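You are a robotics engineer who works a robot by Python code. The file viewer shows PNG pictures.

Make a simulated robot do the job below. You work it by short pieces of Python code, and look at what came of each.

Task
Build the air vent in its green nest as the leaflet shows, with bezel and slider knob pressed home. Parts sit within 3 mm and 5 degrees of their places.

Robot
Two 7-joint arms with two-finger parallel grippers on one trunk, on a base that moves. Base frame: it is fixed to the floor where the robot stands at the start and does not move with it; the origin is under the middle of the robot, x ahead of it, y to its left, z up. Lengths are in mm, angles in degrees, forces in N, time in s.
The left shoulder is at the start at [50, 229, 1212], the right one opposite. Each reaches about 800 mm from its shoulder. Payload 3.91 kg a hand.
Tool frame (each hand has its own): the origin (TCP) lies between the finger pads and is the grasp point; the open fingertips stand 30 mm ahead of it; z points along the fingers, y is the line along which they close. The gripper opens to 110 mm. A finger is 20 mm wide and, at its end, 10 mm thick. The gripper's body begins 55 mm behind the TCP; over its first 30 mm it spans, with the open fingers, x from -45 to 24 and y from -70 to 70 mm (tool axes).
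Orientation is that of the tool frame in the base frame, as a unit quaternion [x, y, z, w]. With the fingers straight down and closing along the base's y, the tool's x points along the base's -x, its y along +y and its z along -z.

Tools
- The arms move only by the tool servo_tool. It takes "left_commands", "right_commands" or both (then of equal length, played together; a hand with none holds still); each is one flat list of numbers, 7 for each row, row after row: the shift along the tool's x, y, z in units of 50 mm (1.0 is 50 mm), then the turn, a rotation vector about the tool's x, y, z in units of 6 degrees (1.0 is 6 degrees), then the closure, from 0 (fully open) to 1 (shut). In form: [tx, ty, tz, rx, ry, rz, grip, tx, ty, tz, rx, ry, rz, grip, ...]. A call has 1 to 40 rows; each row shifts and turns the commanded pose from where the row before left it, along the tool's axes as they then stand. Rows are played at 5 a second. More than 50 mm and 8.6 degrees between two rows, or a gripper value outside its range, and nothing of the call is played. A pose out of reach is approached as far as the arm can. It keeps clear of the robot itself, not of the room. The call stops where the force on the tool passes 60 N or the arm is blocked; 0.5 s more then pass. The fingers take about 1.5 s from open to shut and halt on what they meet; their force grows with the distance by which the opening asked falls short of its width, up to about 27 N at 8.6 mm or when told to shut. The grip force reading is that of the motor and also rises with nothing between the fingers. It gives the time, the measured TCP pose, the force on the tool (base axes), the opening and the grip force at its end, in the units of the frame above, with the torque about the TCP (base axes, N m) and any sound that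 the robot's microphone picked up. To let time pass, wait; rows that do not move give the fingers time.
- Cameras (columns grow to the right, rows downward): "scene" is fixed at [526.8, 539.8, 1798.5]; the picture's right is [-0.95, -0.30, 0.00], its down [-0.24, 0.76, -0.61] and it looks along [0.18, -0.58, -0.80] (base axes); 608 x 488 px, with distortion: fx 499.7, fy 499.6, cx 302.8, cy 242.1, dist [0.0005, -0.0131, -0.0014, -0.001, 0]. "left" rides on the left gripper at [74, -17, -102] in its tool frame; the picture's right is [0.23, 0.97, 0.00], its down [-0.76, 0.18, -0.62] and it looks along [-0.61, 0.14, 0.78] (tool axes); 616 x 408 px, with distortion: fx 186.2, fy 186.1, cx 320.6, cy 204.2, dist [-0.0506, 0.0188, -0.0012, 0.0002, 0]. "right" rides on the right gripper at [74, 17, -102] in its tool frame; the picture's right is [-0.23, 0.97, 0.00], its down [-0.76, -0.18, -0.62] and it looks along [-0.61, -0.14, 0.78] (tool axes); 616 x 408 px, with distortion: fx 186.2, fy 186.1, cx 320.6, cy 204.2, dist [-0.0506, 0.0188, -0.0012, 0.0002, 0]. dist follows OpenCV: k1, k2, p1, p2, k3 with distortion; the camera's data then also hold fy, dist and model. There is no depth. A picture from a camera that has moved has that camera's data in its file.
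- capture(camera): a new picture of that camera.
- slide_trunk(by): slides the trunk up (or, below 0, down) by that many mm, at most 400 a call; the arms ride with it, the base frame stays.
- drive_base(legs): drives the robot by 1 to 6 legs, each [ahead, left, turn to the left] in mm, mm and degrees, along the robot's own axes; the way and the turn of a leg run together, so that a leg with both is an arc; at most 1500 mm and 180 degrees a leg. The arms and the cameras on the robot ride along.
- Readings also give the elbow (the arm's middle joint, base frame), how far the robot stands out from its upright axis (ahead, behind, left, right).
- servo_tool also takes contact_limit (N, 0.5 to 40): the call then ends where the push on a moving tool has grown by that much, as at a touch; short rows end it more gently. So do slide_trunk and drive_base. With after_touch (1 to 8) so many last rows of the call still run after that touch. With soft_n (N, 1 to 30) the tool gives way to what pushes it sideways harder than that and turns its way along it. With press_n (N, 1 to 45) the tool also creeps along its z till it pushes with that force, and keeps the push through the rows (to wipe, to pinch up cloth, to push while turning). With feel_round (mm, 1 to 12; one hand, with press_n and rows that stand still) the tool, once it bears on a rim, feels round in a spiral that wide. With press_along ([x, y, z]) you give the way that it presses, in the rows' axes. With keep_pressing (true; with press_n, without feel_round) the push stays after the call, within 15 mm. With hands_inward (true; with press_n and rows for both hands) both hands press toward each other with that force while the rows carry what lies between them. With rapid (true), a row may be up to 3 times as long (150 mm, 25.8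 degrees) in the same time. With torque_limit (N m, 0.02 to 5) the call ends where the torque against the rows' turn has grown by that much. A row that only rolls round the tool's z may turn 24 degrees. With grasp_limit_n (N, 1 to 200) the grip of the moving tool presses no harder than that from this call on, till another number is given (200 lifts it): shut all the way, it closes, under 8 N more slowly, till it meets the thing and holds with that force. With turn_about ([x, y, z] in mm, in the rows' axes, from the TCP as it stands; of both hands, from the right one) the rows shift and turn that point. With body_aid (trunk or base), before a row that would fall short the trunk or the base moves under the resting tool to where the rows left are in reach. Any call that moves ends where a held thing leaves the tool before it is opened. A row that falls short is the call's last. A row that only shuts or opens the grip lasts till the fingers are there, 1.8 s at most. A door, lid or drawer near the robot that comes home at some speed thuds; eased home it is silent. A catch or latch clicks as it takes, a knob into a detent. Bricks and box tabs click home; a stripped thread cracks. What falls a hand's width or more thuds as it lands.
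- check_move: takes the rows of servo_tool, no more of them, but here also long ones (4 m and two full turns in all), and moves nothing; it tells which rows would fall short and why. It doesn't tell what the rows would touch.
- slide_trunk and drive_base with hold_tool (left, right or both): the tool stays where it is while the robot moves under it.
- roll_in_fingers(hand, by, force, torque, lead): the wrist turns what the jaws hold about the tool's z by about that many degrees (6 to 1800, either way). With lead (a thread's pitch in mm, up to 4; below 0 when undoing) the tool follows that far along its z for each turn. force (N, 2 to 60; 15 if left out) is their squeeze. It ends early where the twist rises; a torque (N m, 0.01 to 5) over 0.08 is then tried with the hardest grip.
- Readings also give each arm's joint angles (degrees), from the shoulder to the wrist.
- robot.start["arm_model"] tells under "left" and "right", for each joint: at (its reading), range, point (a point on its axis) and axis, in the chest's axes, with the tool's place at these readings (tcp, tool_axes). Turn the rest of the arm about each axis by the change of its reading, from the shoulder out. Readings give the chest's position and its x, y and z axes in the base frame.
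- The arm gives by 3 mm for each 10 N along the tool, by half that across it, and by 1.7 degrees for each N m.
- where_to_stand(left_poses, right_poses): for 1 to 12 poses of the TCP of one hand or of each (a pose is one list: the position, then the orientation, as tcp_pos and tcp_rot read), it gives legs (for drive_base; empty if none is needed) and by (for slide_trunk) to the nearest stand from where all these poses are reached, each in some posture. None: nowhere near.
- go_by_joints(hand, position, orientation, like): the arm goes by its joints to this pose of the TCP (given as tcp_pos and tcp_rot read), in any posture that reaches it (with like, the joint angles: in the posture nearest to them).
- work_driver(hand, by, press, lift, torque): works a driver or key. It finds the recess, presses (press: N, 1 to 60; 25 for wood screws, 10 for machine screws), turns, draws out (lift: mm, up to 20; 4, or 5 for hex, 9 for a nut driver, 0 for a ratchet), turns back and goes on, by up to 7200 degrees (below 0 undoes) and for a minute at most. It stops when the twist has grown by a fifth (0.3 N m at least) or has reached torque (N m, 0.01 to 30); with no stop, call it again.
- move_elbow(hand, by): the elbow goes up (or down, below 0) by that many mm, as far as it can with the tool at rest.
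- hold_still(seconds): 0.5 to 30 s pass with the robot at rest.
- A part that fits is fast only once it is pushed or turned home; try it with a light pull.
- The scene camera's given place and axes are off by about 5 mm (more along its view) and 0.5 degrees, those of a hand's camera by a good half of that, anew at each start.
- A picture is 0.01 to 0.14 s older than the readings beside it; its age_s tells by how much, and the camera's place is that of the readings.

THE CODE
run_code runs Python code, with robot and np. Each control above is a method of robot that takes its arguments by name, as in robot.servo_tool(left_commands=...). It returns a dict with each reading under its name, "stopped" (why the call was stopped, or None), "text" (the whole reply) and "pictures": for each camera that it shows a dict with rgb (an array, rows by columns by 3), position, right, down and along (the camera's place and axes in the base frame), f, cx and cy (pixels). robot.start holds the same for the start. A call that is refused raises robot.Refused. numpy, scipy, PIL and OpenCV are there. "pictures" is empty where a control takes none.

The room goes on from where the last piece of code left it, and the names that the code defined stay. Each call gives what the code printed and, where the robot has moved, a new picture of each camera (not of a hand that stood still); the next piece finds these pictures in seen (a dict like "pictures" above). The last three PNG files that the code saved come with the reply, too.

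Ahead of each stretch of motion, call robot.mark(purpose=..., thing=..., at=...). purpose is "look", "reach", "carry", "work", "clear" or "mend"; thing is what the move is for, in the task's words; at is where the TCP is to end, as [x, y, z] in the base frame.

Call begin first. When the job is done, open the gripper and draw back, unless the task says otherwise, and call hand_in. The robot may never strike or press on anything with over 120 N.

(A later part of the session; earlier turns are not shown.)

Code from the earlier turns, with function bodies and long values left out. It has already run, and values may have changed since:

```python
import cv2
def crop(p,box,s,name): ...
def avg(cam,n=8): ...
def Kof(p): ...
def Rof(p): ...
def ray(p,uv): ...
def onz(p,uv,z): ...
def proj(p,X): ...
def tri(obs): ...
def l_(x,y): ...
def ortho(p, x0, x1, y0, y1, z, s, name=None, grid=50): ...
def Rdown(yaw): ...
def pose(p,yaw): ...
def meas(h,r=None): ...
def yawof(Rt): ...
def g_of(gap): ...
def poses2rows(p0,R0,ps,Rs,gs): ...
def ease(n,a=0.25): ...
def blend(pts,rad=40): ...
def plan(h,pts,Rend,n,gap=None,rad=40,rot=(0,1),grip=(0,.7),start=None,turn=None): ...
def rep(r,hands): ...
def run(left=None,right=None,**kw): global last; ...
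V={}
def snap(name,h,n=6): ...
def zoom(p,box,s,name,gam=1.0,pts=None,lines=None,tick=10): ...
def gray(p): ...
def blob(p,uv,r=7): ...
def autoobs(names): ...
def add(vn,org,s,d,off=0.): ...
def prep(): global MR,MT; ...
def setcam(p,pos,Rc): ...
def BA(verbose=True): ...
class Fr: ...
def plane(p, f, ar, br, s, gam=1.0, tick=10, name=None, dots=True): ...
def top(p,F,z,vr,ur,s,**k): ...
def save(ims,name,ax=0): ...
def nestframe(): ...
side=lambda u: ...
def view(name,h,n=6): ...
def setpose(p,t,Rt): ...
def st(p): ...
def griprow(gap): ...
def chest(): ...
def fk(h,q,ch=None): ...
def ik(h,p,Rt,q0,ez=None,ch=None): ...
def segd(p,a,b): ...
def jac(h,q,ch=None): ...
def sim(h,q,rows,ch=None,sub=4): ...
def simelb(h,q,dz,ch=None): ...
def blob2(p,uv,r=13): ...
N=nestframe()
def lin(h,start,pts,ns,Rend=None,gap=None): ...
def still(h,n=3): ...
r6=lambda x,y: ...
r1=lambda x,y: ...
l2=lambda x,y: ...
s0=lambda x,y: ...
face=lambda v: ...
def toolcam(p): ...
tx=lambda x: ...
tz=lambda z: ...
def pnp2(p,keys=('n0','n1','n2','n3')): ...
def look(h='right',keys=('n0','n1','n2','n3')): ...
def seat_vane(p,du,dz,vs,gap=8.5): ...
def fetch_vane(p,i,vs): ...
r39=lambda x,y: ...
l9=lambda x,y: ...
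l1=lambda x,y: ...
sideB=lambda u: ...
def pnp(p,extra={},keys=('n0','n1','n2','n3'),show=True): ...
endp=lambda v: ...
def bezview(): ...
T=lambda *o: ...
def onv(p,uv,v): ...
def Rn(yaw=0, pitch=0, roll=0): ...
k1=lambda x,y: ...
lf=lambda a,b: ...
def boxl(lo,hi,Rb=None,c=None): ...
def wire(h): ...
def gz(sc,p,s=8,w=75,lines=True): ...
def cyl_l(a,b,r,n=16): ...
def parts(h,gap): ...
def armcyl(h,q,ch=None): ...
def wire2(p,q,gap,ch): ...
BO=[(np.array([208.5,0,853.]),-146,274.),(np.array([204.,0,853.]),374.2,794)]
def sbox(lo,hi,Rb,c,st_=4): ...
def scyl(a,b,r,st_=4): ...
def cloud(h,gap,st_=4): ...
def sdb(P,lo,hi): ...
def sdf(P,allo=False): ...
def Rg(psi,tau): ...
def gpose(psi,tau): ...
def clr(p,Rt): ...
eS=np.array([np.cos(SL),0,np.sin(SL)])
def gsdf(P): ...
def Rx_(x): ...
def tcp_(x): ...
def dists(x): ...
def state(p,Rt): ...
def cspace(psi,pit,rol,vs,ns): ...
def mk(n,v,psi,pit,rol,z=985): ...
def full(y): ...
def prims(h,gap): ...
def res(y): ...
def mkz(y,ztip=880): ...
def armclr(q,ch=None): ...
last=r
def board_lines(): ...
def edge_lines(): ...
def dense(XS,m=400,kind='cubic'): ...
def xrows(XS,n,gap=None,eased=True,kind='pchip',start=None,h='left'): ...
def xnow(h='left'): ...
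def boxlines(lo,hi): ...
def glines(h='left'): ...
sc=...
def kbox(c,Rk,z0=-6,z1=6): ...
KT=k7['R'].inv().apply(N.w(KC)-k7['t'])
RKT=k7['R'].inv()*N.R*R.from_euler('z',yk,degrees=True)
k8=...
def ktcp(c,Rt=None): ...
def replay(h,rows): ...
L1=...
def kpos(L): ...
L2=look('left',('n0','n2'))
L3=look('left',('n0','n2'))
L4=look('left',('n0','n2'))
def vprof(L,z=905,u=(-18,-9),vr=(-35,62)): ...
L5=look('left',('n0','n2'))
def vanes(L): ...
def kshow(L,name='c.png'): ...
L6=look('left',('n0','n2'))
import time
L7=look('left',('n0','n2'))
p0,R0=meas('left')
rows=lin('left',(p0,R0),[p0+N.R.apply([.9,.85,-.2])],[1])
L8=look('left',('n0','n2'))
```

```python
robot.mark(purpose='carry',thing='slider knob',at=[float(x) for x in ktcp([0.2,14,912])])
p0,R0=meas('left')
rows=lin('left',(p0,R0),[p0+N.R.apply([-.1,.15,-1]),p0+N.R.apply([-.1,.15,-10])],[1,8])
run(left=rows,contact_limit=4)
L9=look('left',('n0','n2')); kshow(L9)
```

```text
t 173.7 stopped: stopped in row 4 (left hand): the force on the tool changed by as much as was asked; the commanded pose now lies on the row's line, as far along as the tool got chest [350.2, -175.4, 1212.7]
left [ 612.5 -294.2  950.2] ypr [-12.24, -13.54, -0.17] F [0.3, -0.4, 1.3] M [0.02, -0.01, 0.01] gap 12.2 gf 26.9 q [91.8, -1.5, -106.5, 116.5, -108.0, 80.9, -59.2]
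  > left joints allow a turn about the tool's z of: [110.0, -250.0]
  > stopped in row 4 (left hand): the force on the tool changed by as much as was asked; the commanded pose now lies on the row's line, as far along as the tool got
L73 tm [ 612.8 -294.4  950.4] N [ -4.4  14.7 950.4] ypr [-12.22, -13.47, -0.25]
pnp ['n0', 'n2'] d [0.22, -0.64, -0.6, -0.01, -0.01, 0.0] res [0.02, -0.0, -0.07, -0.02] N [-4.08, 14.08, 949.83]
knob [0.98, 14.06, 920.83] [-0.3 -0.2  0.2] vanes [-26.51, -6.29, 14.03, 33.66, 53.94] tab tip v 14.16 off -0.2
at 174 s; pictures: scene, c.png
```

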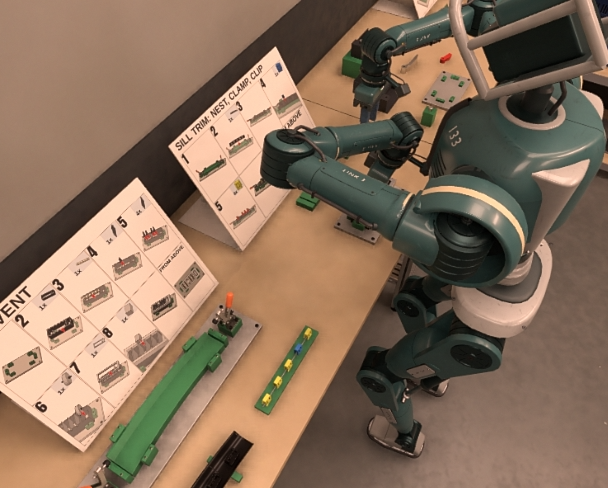

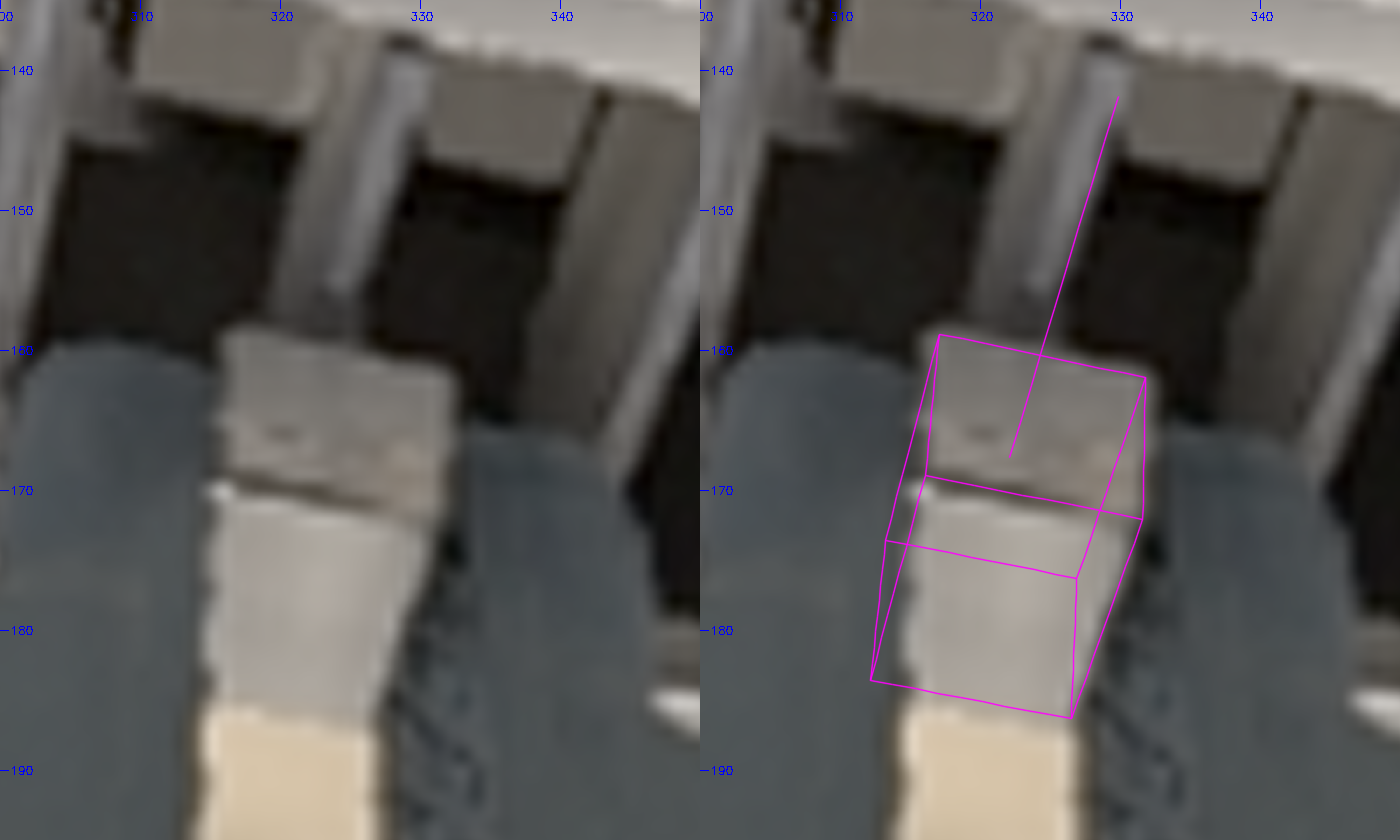

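```python
def leaf(p,vr,sr,s,**k): return plane(p,lambda a,b:N.w(BO[1][0]+np.outer(-b,eS)+np.outer(-a,[0,1,0])),(-vr[0],-vr[1]),(-sr[0],-sr[1]),s,dots=False,**k)
A=[leaf(p,(640,374),(135,0),4.5,tick=20) for p in (V['K1'],V['K3'],sc)]
save(A,'a.png')
ims=[]
for k in ['L56','R57','L58','R59','L60','R61','L62','R63','L64','L65']:
    p=V[k]; print(k,N.l(np.array(p['position'])).round(),proj(p,N.w([0,14,914]))[0].round())
for k in V:
    p=V[k]
    try: print(k,N.l(np.array(p['position'])).round(),proj(p,N.w([0,14,914]))[0].round(),end=' | ')
    except Exception as e: pass
```

```text
L56 [  18.  -73. 1028.] [317. 202.]
R57 [ -45. -221. 1101.] [661.  26.]
L58 [  17.  -73. 1028.] [317. 202.]
R59 [ -46. -221. 1101.] [658.  28.]
L60 [  18.  -73. 1028.] [317. 202.]
R61 [ -45. -221. 1101.] [661.  25.]
L62 [  18.  -72. 1032.] [317. 199.]
R63 [ -45. -221. 1101.] [661.  25.]
L64 [  17.  -73. 1028.] [317. 202.]
L65 [ -98.   -5. 1047.] [326. 155.]
L0 [-286.  247. 1295.] [169. 152.] | R0 [-399.  -70. 1196.] [356. 258.] | L1 [  31.   -8. 1295.] [339.  39.] | R1 [-145. -294. 1196.] [545. 125.] | L2 [ -68.  471. 1093.] [ 188. 1797.] | R2 [ 111. -229. 1093.] [116. 185.] | S [-267.  812. 1801.] [371. 195.] | R3 [ 111. -233.  997.] [-13. 263.] | R4 [ 109. -194. 1162.] [153. 131.] | R5 [ -15. -309. 1128.] [-18275. -17957.] | R6 [  13.   74. 1028.] [323. 170.] | R7 [  17.   71. 1021.] [316. 173.] | R8 [  16.   71. 1007.] [317. 186.] | R9 [  39. -222. 1089.] [ 1956. -1131.] | L3 [-72. 474. 989.] [336. 542.] | L4 [-72. 474. 989.] [336. 543.] | L5 [  17.  -61. 1048.] [320. 176.] | L6 [  18.  -60. 1004.] [323. 208.] | L7 [  17.  -59. 1005.] [321. 209.] | L8 [  18.  -59. 1050.] [323. 174.] | L9 [  42.  274. 1113.] [-28474346. -63651603.] | R10 [  76.  -48. 1047.] [  710. -1134.] | R11 [  77.  -50.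 1009.] [ 24986. -71389.] | R12 [ -70.   30. 1059.] [322. 164.] | R13 [ -72.   28. 1054.] [324. 168.] | R14 [ -73.   28. 1024.] [324. 190.] | R15 [ -73.   28. 1024.] [324. 190.] | R16 [  77.  -18. 1033.] [  483. -1505.] | R17 [  78.  -17. 1010.] [  1806. -13689.] | R18 [ -73.  -11. 1061.] [371. 157.] | R19 [ -72.  -11. 1056.] [370. 158.] | R20 [ -71.  -12. 1047.] [374. 160.] | R21 [ -73.  -12. 1047.] [374. 163.] | R22 [ -72.  -12. 1024.] [381. 177.] | R23 [ -72.  -12. 1024.] [381. 177.] | R24 [  78.   14. 1036.] [ 200. -734.] | R25 [  77.   15. 1008.] [ -537. -5464.] | R26 [ -72.    7. 1056.] [348. 164.] | R27 [ -72.    8. 1049.] [348. 167.] | R28 [ -73.    8. 1023.] [353. 185.] | R29 [ -73.    8. 1023.] [353. 185.] | R30 [  79.   46. 1034.] [   4. -640.] | R31 [  77.   47. 1008.] [-1082. -2922.] | R32 [ -73.   46. 1055.] [302. 173.] | R33 [ -73.   47. 1050.] [301. 176.] | R34 [ -75.   48. 1022.] [298. 198.] | R35 [ -74.   47. 1022.] [299. 197.] | R36 [  77.   78. 1034.] [ -83. -411.] | R37 [  79.   78. 1011.] [-1254. -1933.] | R38 [ -72.   66. 1056.] [281. 176.] | R39 [ -70.   68. 1052.] [277. 177.] | R40 [ -71.   68. 1047.] [276. 180.] | R41 [ -73.   68. 1024.] [272. 199.] | R42 [ -73.   68. 1024.] [271. 199.] | R43 [  77. -136. 1034.] [ 58679. -71713.] | R44 [  79. -134. 1012.] [ 14710822. -17007367.] | R45 [ -70.  -40. 1056.] [407. 149.] | R46 [ -70.  -40. 1035.] [418. 161.] | R47 [ -69.  -39. 1035.] [417. 160.] | R48 [ -46. -221. 1100.] [660.  27.] | La [ -14.  199. 1019.] [-1713.  -870.] | Lb [-15. 199. 986.] [-24477.  -9703.] | L49 [  18.  -76. 1054.] [318. 187.] | L50 [  16.  -73. 1037.] [315. 195.] | R51 [ -45. -221. 1101.] [661.  26.] | L52 [  19.  -73. 1036.] [318. 197.] | R53 [ -45. -221. 1101.] [661.  26.] | L54 [  19.  -74. 1036.] [318. 197.] | R55 [ -45. -220.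 1101.] [661.  26.] | L56 [  18.  -73. 1028.] [317. 202.] | R57 [ -45. -221. 1101.] [661.  26.] | L58 [  17.  -73. 1028.] [317. 202.] | R59 [ -46. -221. 1101.] [658.  28.] | L60 [  18.  -73. 1028.] [317. 202.] | R61 [ -45. -221. 1101.] [661.  25.] | L62 [  18.  -72. 1032.] [317. 199.] | R63 [ -45. -221. 1101.] [661.  25.] | L64 [  17.  -73. 1028.] [317. 202.] | K1 [  75.  309. 1026.] [18209. 12766.] | K2 [  75.  309. 1026.] [18209. 12766.] | Rr [ -45. -221. 1101.] [662.  25.] | K3 [  75.  306. 1027.] [17714. 12551.] | K4 [196. 249. 998.] [ 55. 400.] | K5 [262. 302. 992.] [522. 480.] | K6 [246. 297. 966.] [503. 419.] | K7 [246. 298. 968.] [505. 423.] | K8 [196. 249. 998.] [ 56. 400.] | L65 [ -98.   -5. 1047.] [326. 155.] | L66 [-100.   -2. 1035.] [320. 165.] | L67 [-101.   -2. 1033.] [321. 167.] | L68 [-100.   -4. 1033.] [323. 168.] | L69 [-100.   -5. 1034.] [324. 167.] | L70 [-101.   -4. 1034.] [323. 168.] | L71 [-101.   -4. 1034.] [323. 168.] | L72 [-100.   -4. 1033.] [323. 167.] | L73 [ -99.   -3. 1033.] [322. 166.] |
at 174 s; pictures: a.png
```

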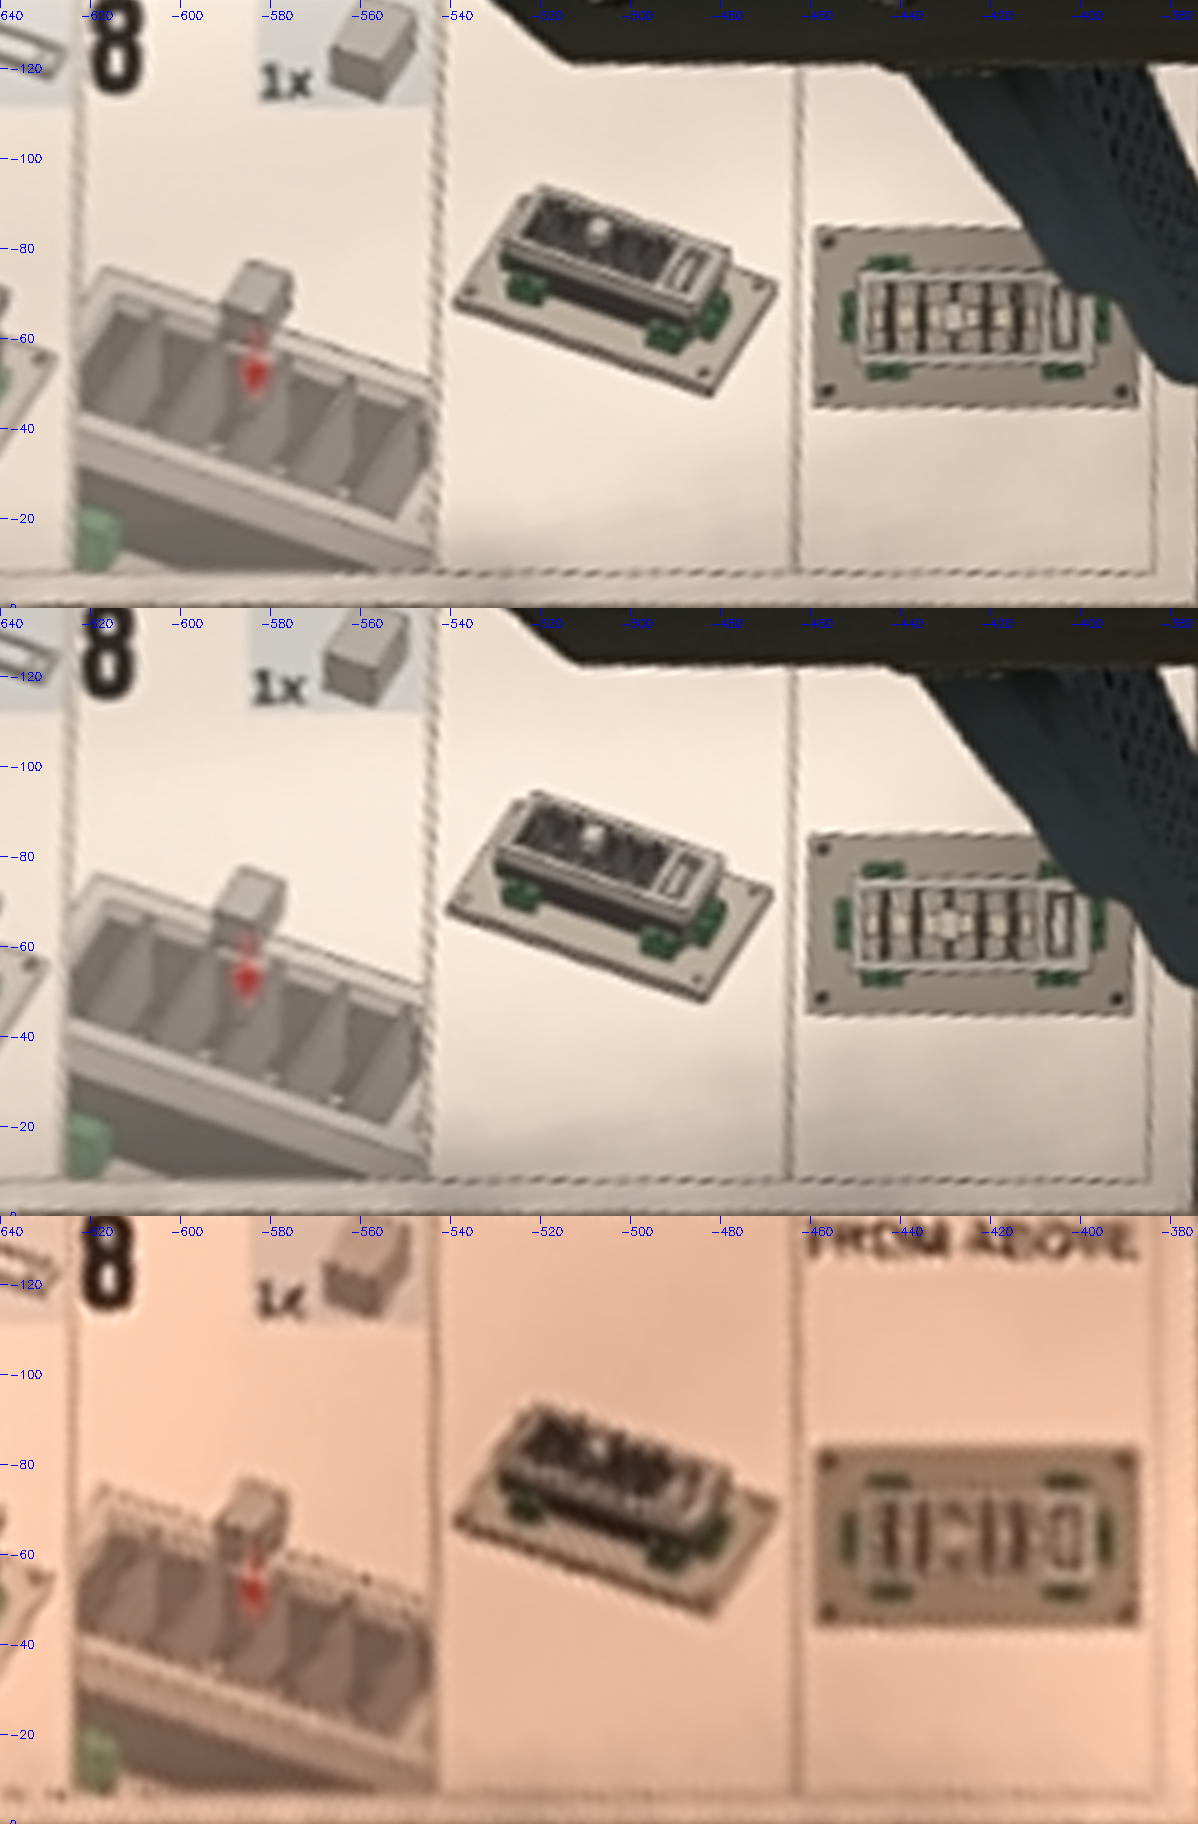

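```python
def side(p,v,ur=(-28,28),zr=(920,890),s=12,gam=.45,**k): return plane(p,lambda a,b:N.w(np.c_[a,np.full(a.size,v),-b]),ur,(-zr[0],-zr[1]),s,gam=gam,tick=5,**k)
ks=['L49','L50','L62','L64','R46','R22']
I=[side(V[k],12.5) for k in ks]
save([np.concatenate(I[i:i+2],1) for i in (0,2,4)],'a.png')
ks=['L49','L50','L64','R46','R22','R41','R38','L65']
I=[top(V[k],N,914.5,(4,24),(-16,14),16,gam=.45,tick=5) for k in ks]
save([np.concatenate(I[i:i+4],1) for i in (0,4)],'b.png')
```

```text
at 174 s; pictures: a.png, b.png
```

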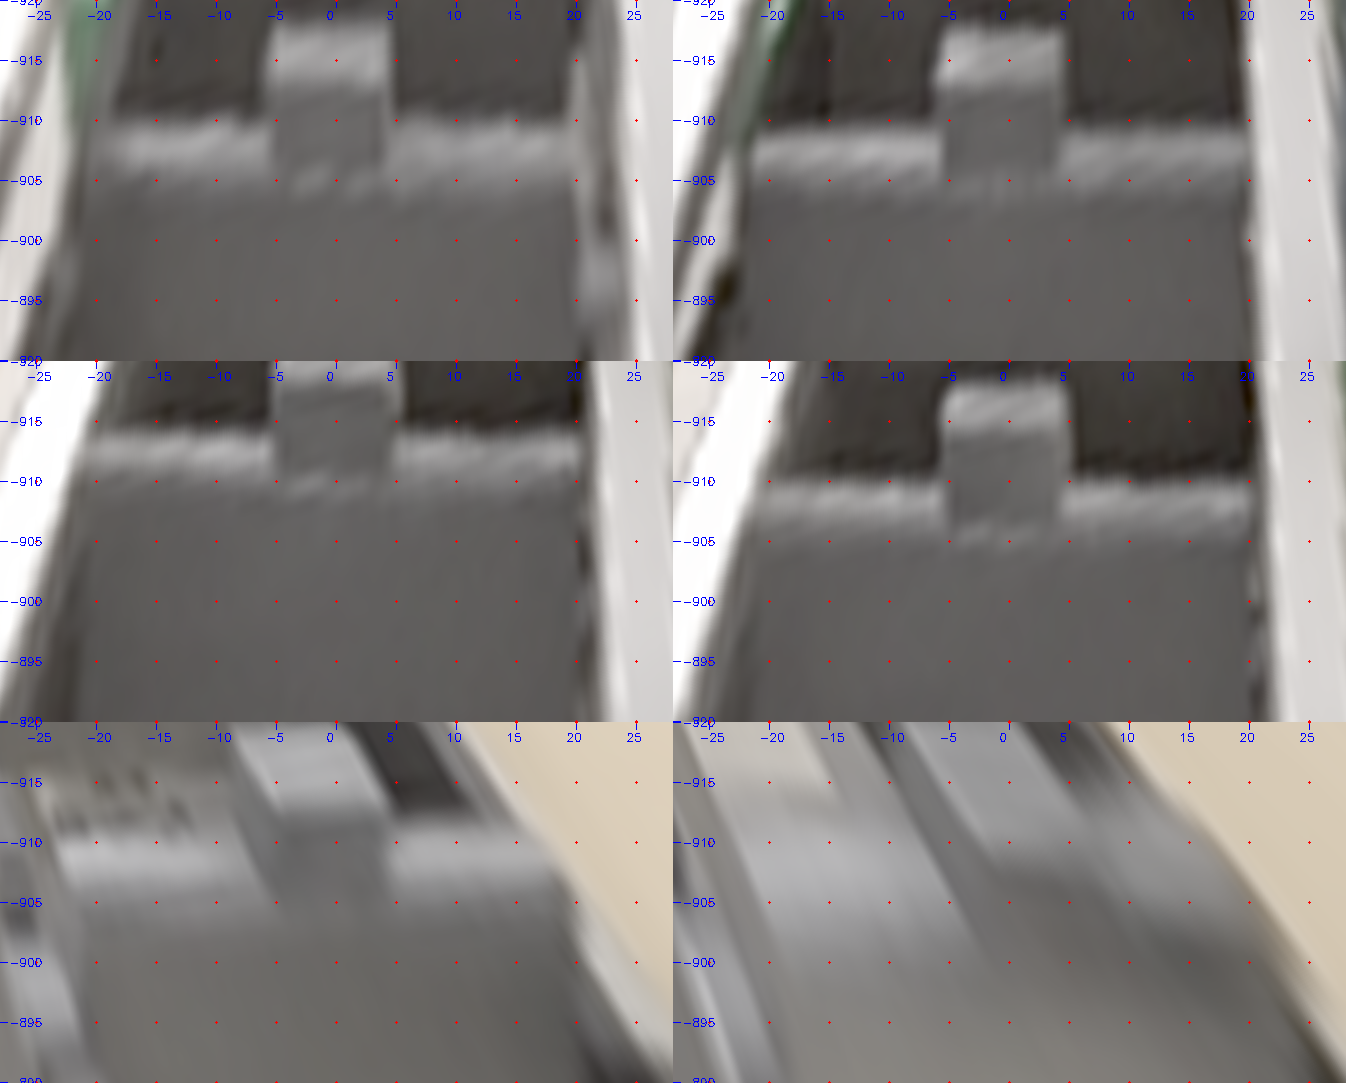

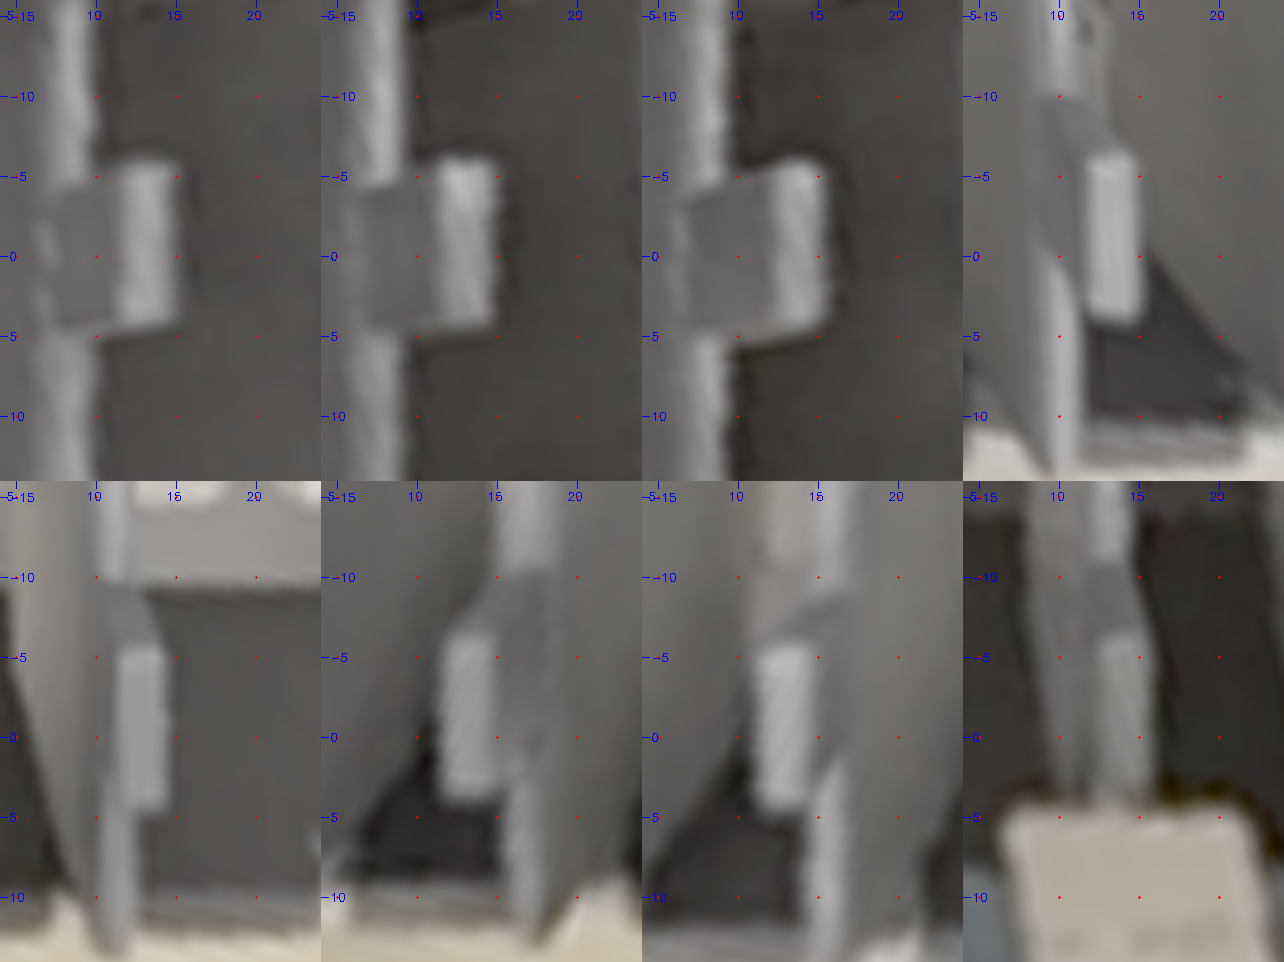

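```python
print([N.l(onz(L9,(324.3,159.6),z))[0].round(2).tolist() for z in (914,914.5)])
robot.mark(purpose='work',thing='slider knob',at=[float(x) for x in ktcp([-.5,14,912])])
p0,R0=meas('left'); DN=[float(x) for x in R0.inv().apply([0,0,-1])]
rows=lin('left',(p0,R0),[p0+N.R.apply([-2.1,0,0])],[6])
run(left=rows+still('left',2),press_n=3,press_along=DN)
L10=look('left',('n0','n2')); kshow(L10)
```

```text
[[-7.1, 13.82, 914.0], [-7.49, 13.74, 914.5]]
t 175.5 stopped: None chest [350.2, -175.4, 1212.8]
left [ 611.9 -293.7  950.3] ypr [-12.24, -13.54, -0.17] F [0.8, -1.1, 2.6] M [-0.01, 0.03, -0.01] gap 12.2 gf 26.4 q [91.7, -1.6, -106.5, 116.7, -108.1, 81.0, -58.8]
  > left_mean force: [-0.03, 0.1, 3.07]
  > right_mean force: [0.01, 0.21, 0.31]
  > left joints allow a turn about the tool's z of: [110.0, -250.0]
L74 tm [ 612.3 -293.6  949.9] N [ -5.2  15.3 949.9] ypr [-12.22, -13.52, -0.24]
pnp ['n0', 'n2'] d [-0.51, -0.92, -0.35, -0.02, 0.01, 0.03] res [-0.03, 0.05, -0.02, -0.11] N [-5.46, 14.29, 949.56]
knob [-0.38, 14.27, 920.57] [-0.3 -0.2  0.2] vanes [-26.14, -5.96, 13.7, 33.99, 54.11] tab tip v 13.59 off 0.58
at 176 s; pictures: scene, c.png
```

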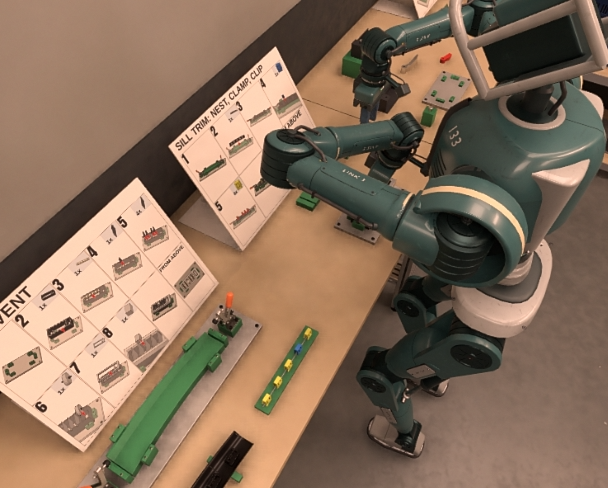

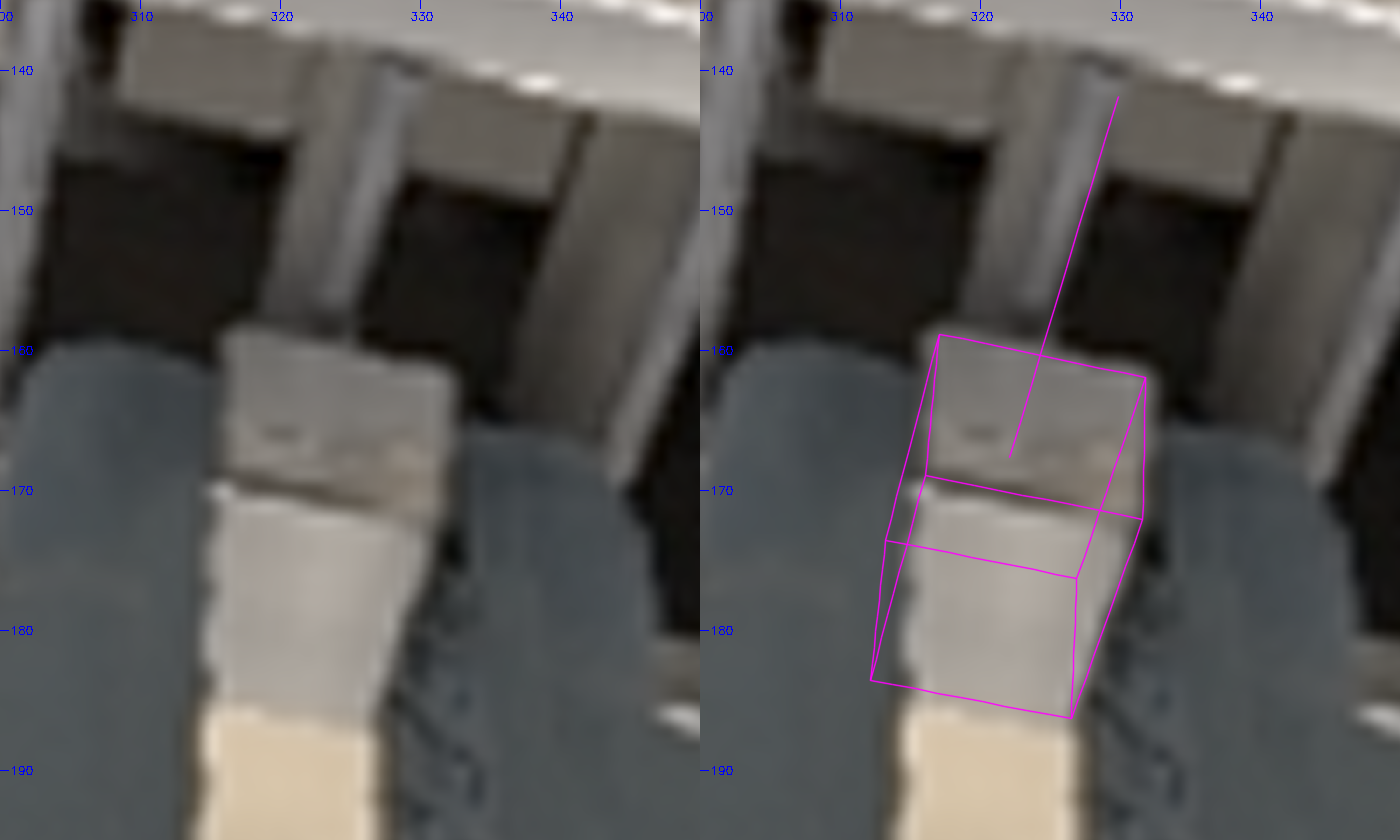

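```python
def prof(L,f,ts,ws):
    g=L['f32'].mean(2).astype(np.float32); o=[]
    for w in ws:
        uv=proj(L,f(ts,np.full(ts.size,w))).astype(np.float32); o.append(cv2.remap(g,uv[:,0][None],uv[:,1][None],cv2.INTER_CUBIC)[0])
    return np.mean(o,0)
from scipy.ndimage import gaussian_filter1d
def edge(ts,pr,lo,hi,sg):
    d=gaussian_filter1d(pr,4,order=1)*sg; m=(ts>lo)&(ts<hi); w=(d[m]-.6*d[m].max()).clip(0); return round(float((w*ts[m]).sum()/w.sum()),2)
def fine(L):
    ts=np.arange(4,24,.05); pr=prof(L,lambda t,w:N.w(np.c_[w,t,np.full(t.size,905.)]),ts,np.arange(-11,-6,.25))
    e1,e0=edge(ts,pr,13.5,18,-1),edge(ts,pr,7.5,11.5,1)
    ts=np.arange(-24,3,.05); pr=prof(L,lambda t,w:N.w(np.c_[t,w,np.full(t.size,905.)]),ts,np.arange(e1-2,e1-.8,.2))
    ub=edge(ts,pr,-7,-2.5,-1); ue=edge(ts,pr,-21.5,-19,1)
    zb=kpos(L)[2]-6.4; k=kpos(L)
    ts=np.arange(-14,0,.05); pr=prof(L,lambda t,w:N.w(np.c_[t,w,np.full(t.size,zb)]),ts,np.arange(k[1]+2.5,k[1]+4.5,.2)); ku=edge(ts,pr,-12,-4,1)
    return dict(vane_hi=e1,vane_lo=e0,tab_base_u=ub,vane_end=ue,knob_edge_u=ku,k=k.round(2).tolist(),camv=round(N.l(np.array(L['position']))[1],1))
for L in (L1,L2,L3,L4,L5,L6,L8,L9,L10): print(fine(L))
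ts=np.arange(8,20,.05); pr=prof(L1,lambda t,w:N.w(np.c_[w,t,np.full(t.size,914.)]),ts,np.arange(-4,2,.25)); print('tab top L1',edge(ts,pr,11.5,14,1),edge(ts,pr,14.5,18,-1))
ts=np.arange(-10,3,.05); pr=prof(L1,lambda t,w:N.w(np.c_[t,w,np.full(t.size,914.)]),ts,np.arange(13.6,15,.2)); print('tab near top edge',edge(ts,pr,-8,-3,1))
# knob's own outline, in its frame
for L in (L1,L9,L10,k8):
    c=L['t']+L['R'].apply(KT); Rw=L['R']*RKT; s=-1 if L is k8 else 1
    ts=np.arange(-9,9,.05); pr=prof(L,lambda t,w:c+Rw.apply(np.c_[np.full(t.size,-8.),t,w]),ts,np.arange(-5.5,-4,.2)); print('knob sides',edge(ts,pr,-8,-4,s),edge(ts,pr,4,8,-s))
for k in ('L49','L50','L64','R46','R22','R41','R38'):
    L=V[k]; ts=np.arange(8,20,.05); pr=prof(L,lambda t,w:N.w(np.c_[w,t,np.full(t.size,914.)]),ts,np.arange(-4,3,.25)); a,b=edge(ts,pr,10,13.5,1),edge(ts,pr,13.5,17,-1)
    ts=np.arange(-9,9,.05); pr=prof(L,lambda t,w:N.w(np.c_[t,w,np.full(t.size,914.)]),ts,np.arange(a+.8,b-.8,.2)); c_,d_=edge(ts,pr,-8,-3,1),edge(ts,pr,2,7,-1)
    print(k,a,b,round(b-a,2),c_,d_,round(d_-c_,2))
```

```text
{'vane_hi': 15.55, 'vane_lo': 9.07, 'tab_base_u': -4.91, 'vane_end': -20.8, 'knob_edge_u': -5.8, 'k': [2.33, 12.14, 934.72], 'camv': np.float64(-5.5)}
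{'vane_hi': 15.64, 'vane_lo': 9.55, 'tab_base_u': -5.06, 'vane_end': -20.76, 'knob_edge_u': -7.72, 'k': [0.42, 15.85, 922.47], 'camv': np.float64(-1.6)}
{'vane_hi': 15.5, 'vane_lo': 9.69, 'tab_base_u': -4.87, 'vane_end': -20.75, 'knob_edge_u': -8.57, 'k': [-0.45, 15.28, 920.87], 'camv': np.float64(-2.2)}
{'vane_hi': 13.79, 'vane_lo': 11.0, 'tab_base_u': -4.89, 'vane_end': -21.07, 'knob_edge_u': -8.5, 'k': [-0.39, 12.98, 920.35], 'camv': np.float64(-4.4)}
{'vane_hi': 15.3, 'vane_lo': 9.63, 'tab_base_u': -4.29, 'vane_end': -20.38, 'knob_edge_u': -8.18, 'k': [-0.02, 12.28, 921.16], 'camv': np.float64(-5.1)}
{'vane_hi': 15.27, 'vane_lo': 9.8, 'tab_base_u': -4.46, 'vane_end': -20.53, 'knob_edge_u': -8.8, 'k': [-0.7, 13.11, 921.18], 'camv': np.float64(-4.3)}
{'vane_hi': 15.3, 'vane_lo': 9.95, 'tab_base_u': -3.98, 'vane_end': -20.37, 'knob_edge_u': -7.59, 'k': [0.53, 13.78, 920.75], 'camv': np.float64(-3.6)}
{'vane_hi': 15.32, 'vane_lo': 9.95, 'tab_base_u': -4.06, 'vane_end': -20.35, 'knob_edge_u': -7.1, 'k': [0.98, 14.06, 920.83], 'camv': np.float64(-3.3)}
{'vane_hi': 15.28, 'vane_lo': 9.87, 'tab_base_u': -4.38, 'vane_end': -20.78, 'knob_edge_u': -8.51, 'k': [-0.38, 14.27, 920.57], 'camv': np.float64(-3.2)}
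tab top L1 12.76 15.64
tab near top edge -6.06
knob sides -6.78 6.56
knob sides -6.78 6.45
knob sides -6.76 6.45
knob sides -6.37 6.19
L49 12.12 14.82 2.7 -5.74 4.21 9.95
L50 11.87 14.86 2.99 -5.85 4.19 10.04
L64 12.79 15.53 2.74 -5.82 4.31 10.13
R46 12.2 15.05 2.85 -6.03 3.99 10.02
R22 11.44 14.4 2.96 -5.32 4.78 10.1
R41 11.42 14.28 2.86 -5.96 3.91 9.87
R38 11.21 14.12 2.91 -5.35 4.53 9.88
at 176 s; pictures: none, as the robot has not moved
```

```python
run(left=still('left',6),press_n=12,press_along=DN)
L11=look('left',('n0','n2')); kshow(L11); print(fine(L11))
```

```text
t 176.9 stopped: None chest [349.8, -175.1, 1212.9]
left [ 612.3 -293.4  941.2] ypr [-12.24, -13.76, -0.14] F [0.2, 1.9, 13.5] M [0.06, -0.02, 0.04] gap 12.2 gf 27.1 q [90.9, -2.0, -107.6, 116.3, -109.3, 80.6, -58.5]
  > left_mean force: [0.14, 0.58, 5.21]
  > right_mean force: [0.01, -0.06, -0.08]
  > left joints allow a turn about the tool's z of: [120.0, -250.0]
  > heard: snap
L75 tm [ 612.  -293.8  941.8] N [ -5.4  15.1 941.8] ypr [-12.21, -13.72, -0.22]
pnp ['n0', 'n2'] d [-0.91, -0.74, -0.06, -0.01, 0.01, 0.01] res [-0.03, 0.01, -0.01, -0.05] N [-6.08, 14.14, 941.74]
knob [-0.91, 14.14, 912.76] [-0.3 -0.4  0.2] vanes [-26.41, -6.09, 12.05, 34.24, 54.4] tab tip v 10.73 off 3.31
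{'vane_hi': 15.82, 'vane_lo': 8.99, 'tab_base_u': -6.15, 'vane_end': -20.53, 'knob_edge_u': -8.87, 'k': [-0.91, 14.14, 912.76], 'camv': np.float64(-3.3)}
at 177 s; pictures: scene, left, c.png
```

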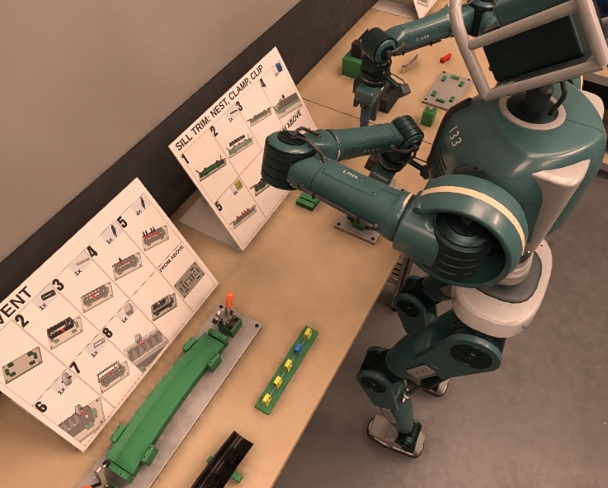

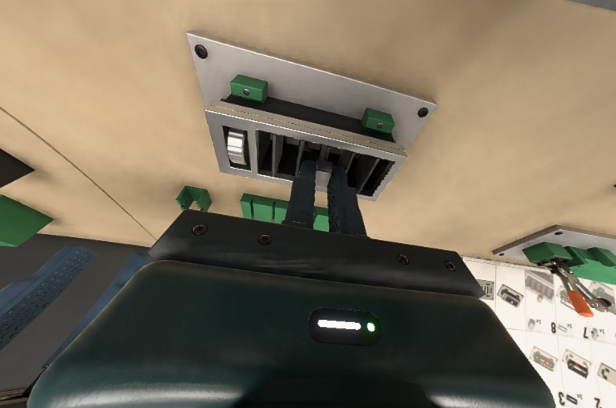

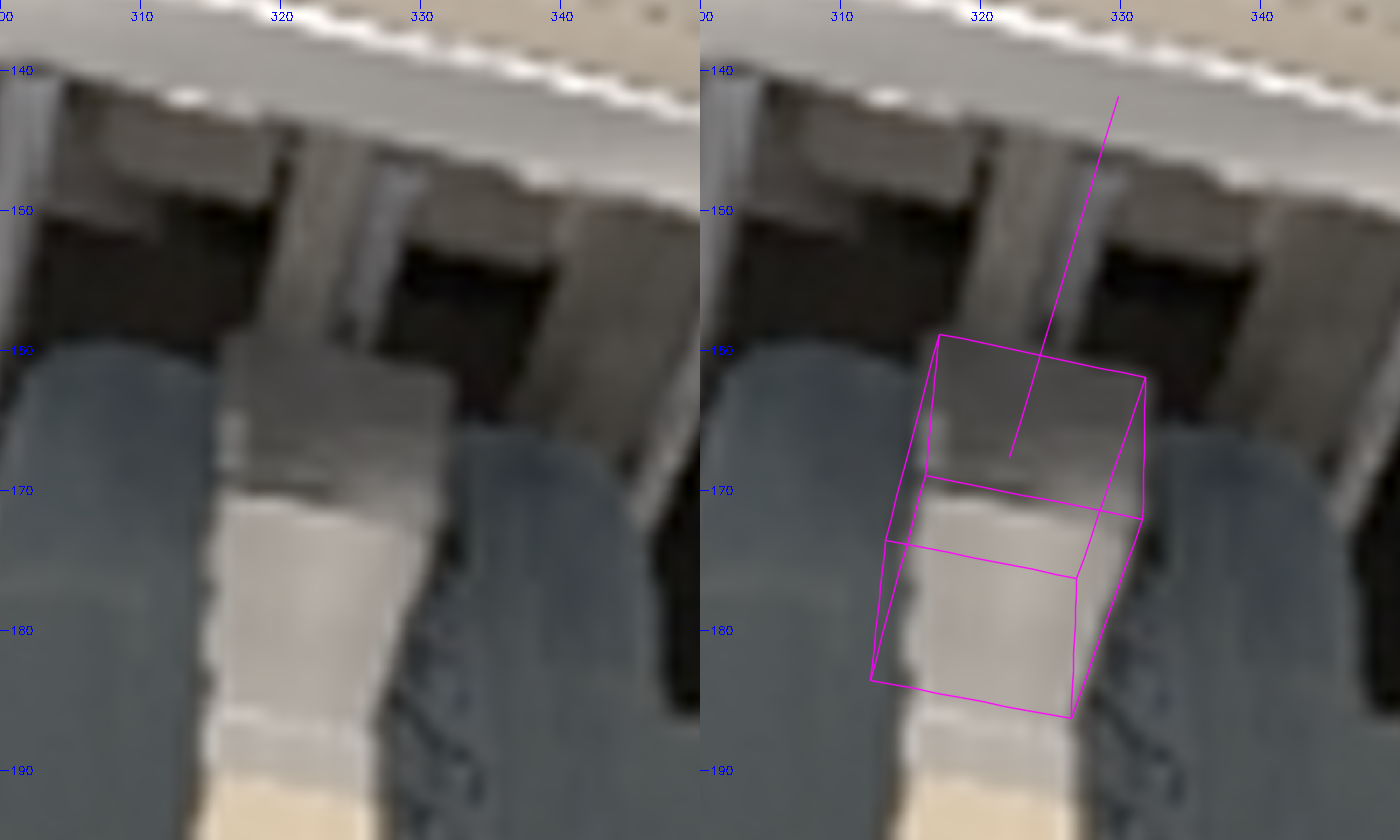

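```python
robot.mark(purpose='work',thing='slider knob',at=[float(x) for x in ktcp([-.5,14,915.5])])
p0,R0=meas('left')
rows=lin('left',(p0,R0),[p0+[0,0,7.5]],[5])
run(left=rows+still('left',3))
L12=look('left',('n0','n2')); print(kpos(L12))
def bez(L):
    ts=np.arange(-34,-18,.05); pr=prof(L,lambda t,w:N.w(np.c_[t,w,np.full(t.size,905.3)]),ts,np.arange(57,63,.5)); return edge(ts,pr,-25,-18.2,-1)
print([bez(L) for L in (L1,L10,L11,L12)])
save([top(L,N,905.3,(-80,85),(-45,35),7,gam=.5,tick=10) for L in (L11,L12)],'a.png')
```

```text
t 178.6 stopped: None chest [350.3, -175.5, 1212.7]
left [ 613.2 -293.9  943.9] ypr [-12.11, -13.41, -0.19] F [-0.7, -1.0, 0.1] M [-0.03, -0.03, 0.0] gap 12.2 gf 26.9 q [91.2, -1.8, -107.2, 116.5, -108.7, 80.7, -58.6]
  > left_mean force: [-0.15, 0.02, 0.22]
  > right_mean force: [0.17, -0.05, -0.19]
  > left joints allow a turn about the tool's z of: [120.0, -250.0]
L76 tm [ 612.8 -294.2  943.9] N [ -4.5  14.9 943.9] ypr [-12.2, -13.37, -0.23]
pnp ['n0', 'n2'] d [-1.57, -0.41, 0.58, -0.01, 0.02, 0.0] res [-0.06, -0.01, 0.04, -0.01] N [-5.97, 14.12, 944.5]
[ -1.   14.1 915.5]
[-21.66, -21.92, -21.8, -21.97]
at 179 s; pictures: scene, a.png
```

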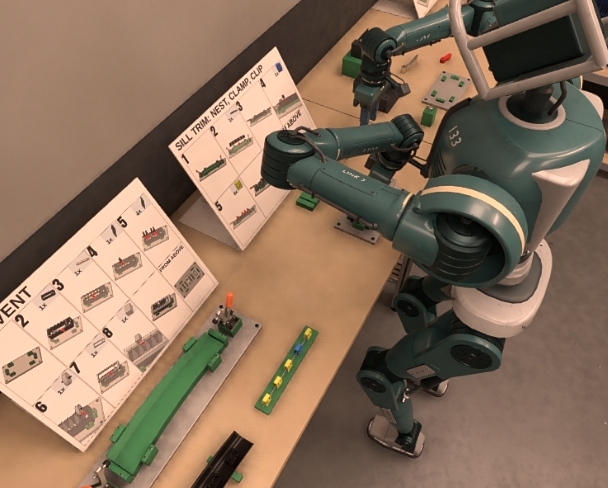

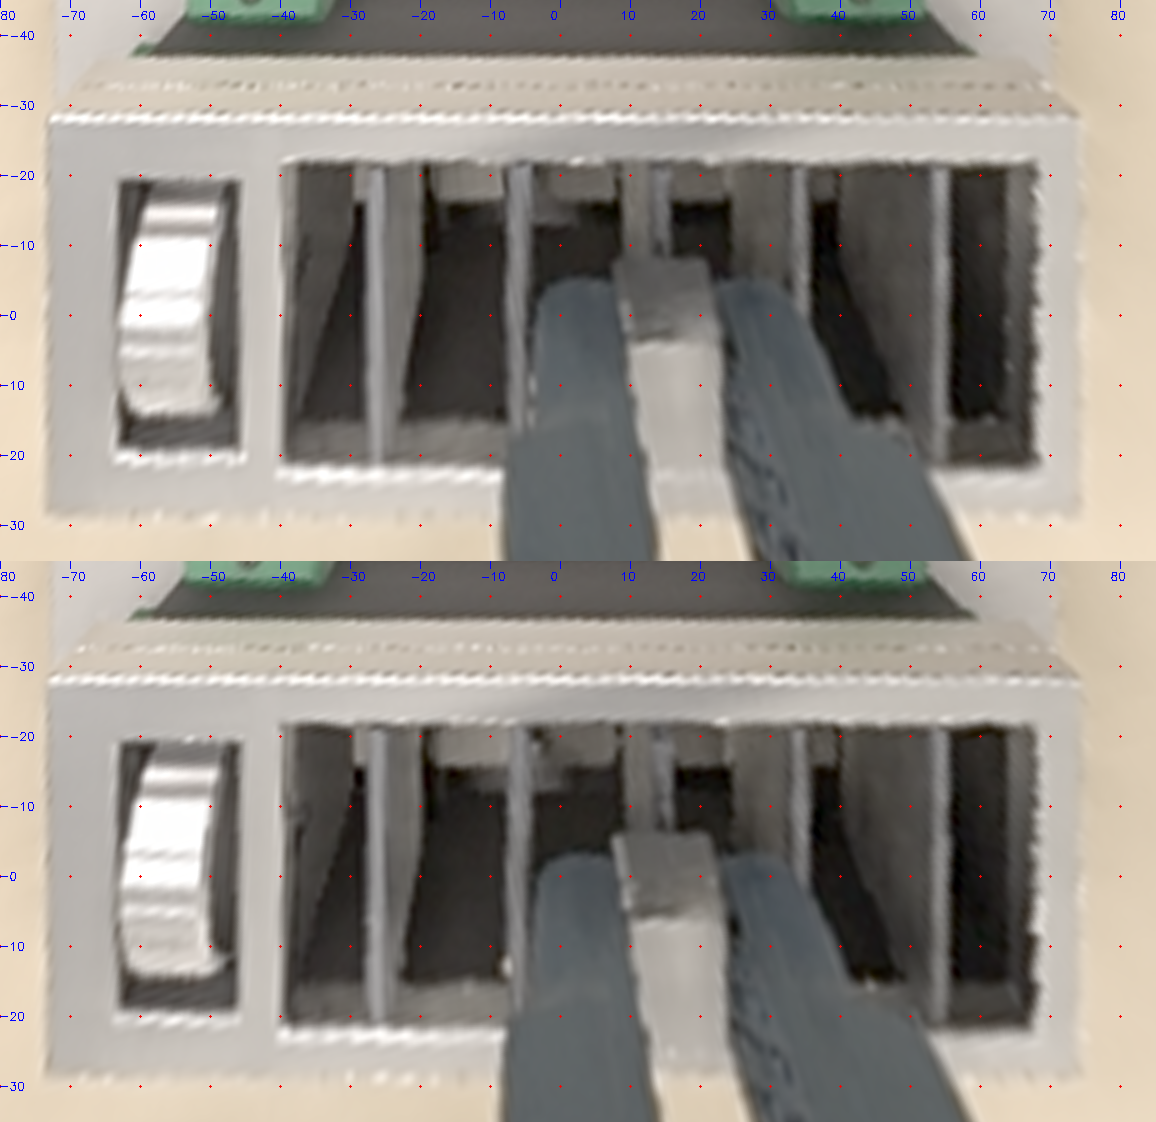

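```python
print(last['text'])
for L in (L10,L11,L12): print(fine(L))
save([top(L,N,905,(0,30),(-27,8),15,gam=.45,tick=5) for L in (L10,L11,L12)],'a.png',1)
save([zoom(L,(305,135,345,195),11,None,gam=.5) for L in (L10,L11,L12)],'b.png',1)
```

```text
time: 178.6
left_tcp_pos: [613.2, -293.9, 943.9]
left_tcp_rot: [0.105, 0.988, -0.014, 0.116]
left_wrist_force: [-0.7, -1.0, 0.1]
left_mean force: [-0.15, 0.02, 0.22]
left_moment: [-0.03, -0.03, 0.0]
left_finger_gap: 12.2
left_grip_force: 26.9
left_joint angles: [91.2, -1.8, -107.2, 116.5, -108.7, 80.7, -58.6]
left_elbow: [744.0, -52.4, 1214.4]
right_tcp_pos: [675.7, -484.5, 1000.2]
right_tcp_rot: [0.11, 0.994, 0.001, 0.002]
right_wrist_force: [0.3, -0.6, -0.8]
right_mean force: [0.17, -0.05, -0.19]
right_moment: [0.02, 0.02, 0.03]
right_finger_gap: 39.2
right_grip_force: 0.1
right_joint angles: [79.0, 60.2, -82.0, 121.6, -95.6, 91.3, -118.4]
right_elbow: [463.0, -696.9, 1184.9]
left joints allow a turn about the tool's z of: [120.0, -250.0]
trunk travel left (down, up): [-433.0, 70.0]
robot x, y, heading: [348.5, -170.5, -11.8]
stands out: [428.0, 295.0, 295.0, 551.0]
chest position: [350.3, -175.5, 1212.7]
chest axes: [[0.9784, -0.2068, 0.0], [0.2068, 0.9784, 0.0], [0.0, 0.0, 1.0]]
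{'vane_hi': 15.28, 'vane_lo': 9.87, 'tab_base_u': -4.38, 'vane_end': -20.78, 'knob_edge_u': -8.51, 'k': [-0.38, 14.27, 920.57], 'camv': np.float64(-3.2)}
{'vane_hi': 15.82, 'vane_lo': 8.99, 'tab_base_u': -6.15, 'vane_end': -20.53, 'knob_edge_u': -8.87, 'k': [-0.91, 14.14, 912.76], 'camv': np.float64(-3.3)}
{'vane_hi': 16.15, 'vane_lo': 9.42, 'tab_base_u': -4.14, 'vane_end': -19.22, 'knob_edge_u': -8.99, 'k': [-0.97, 14.11, 915.49], 'camv': np.float64(-3.3)}
at 179 s; pictures: a.png, b.png
```

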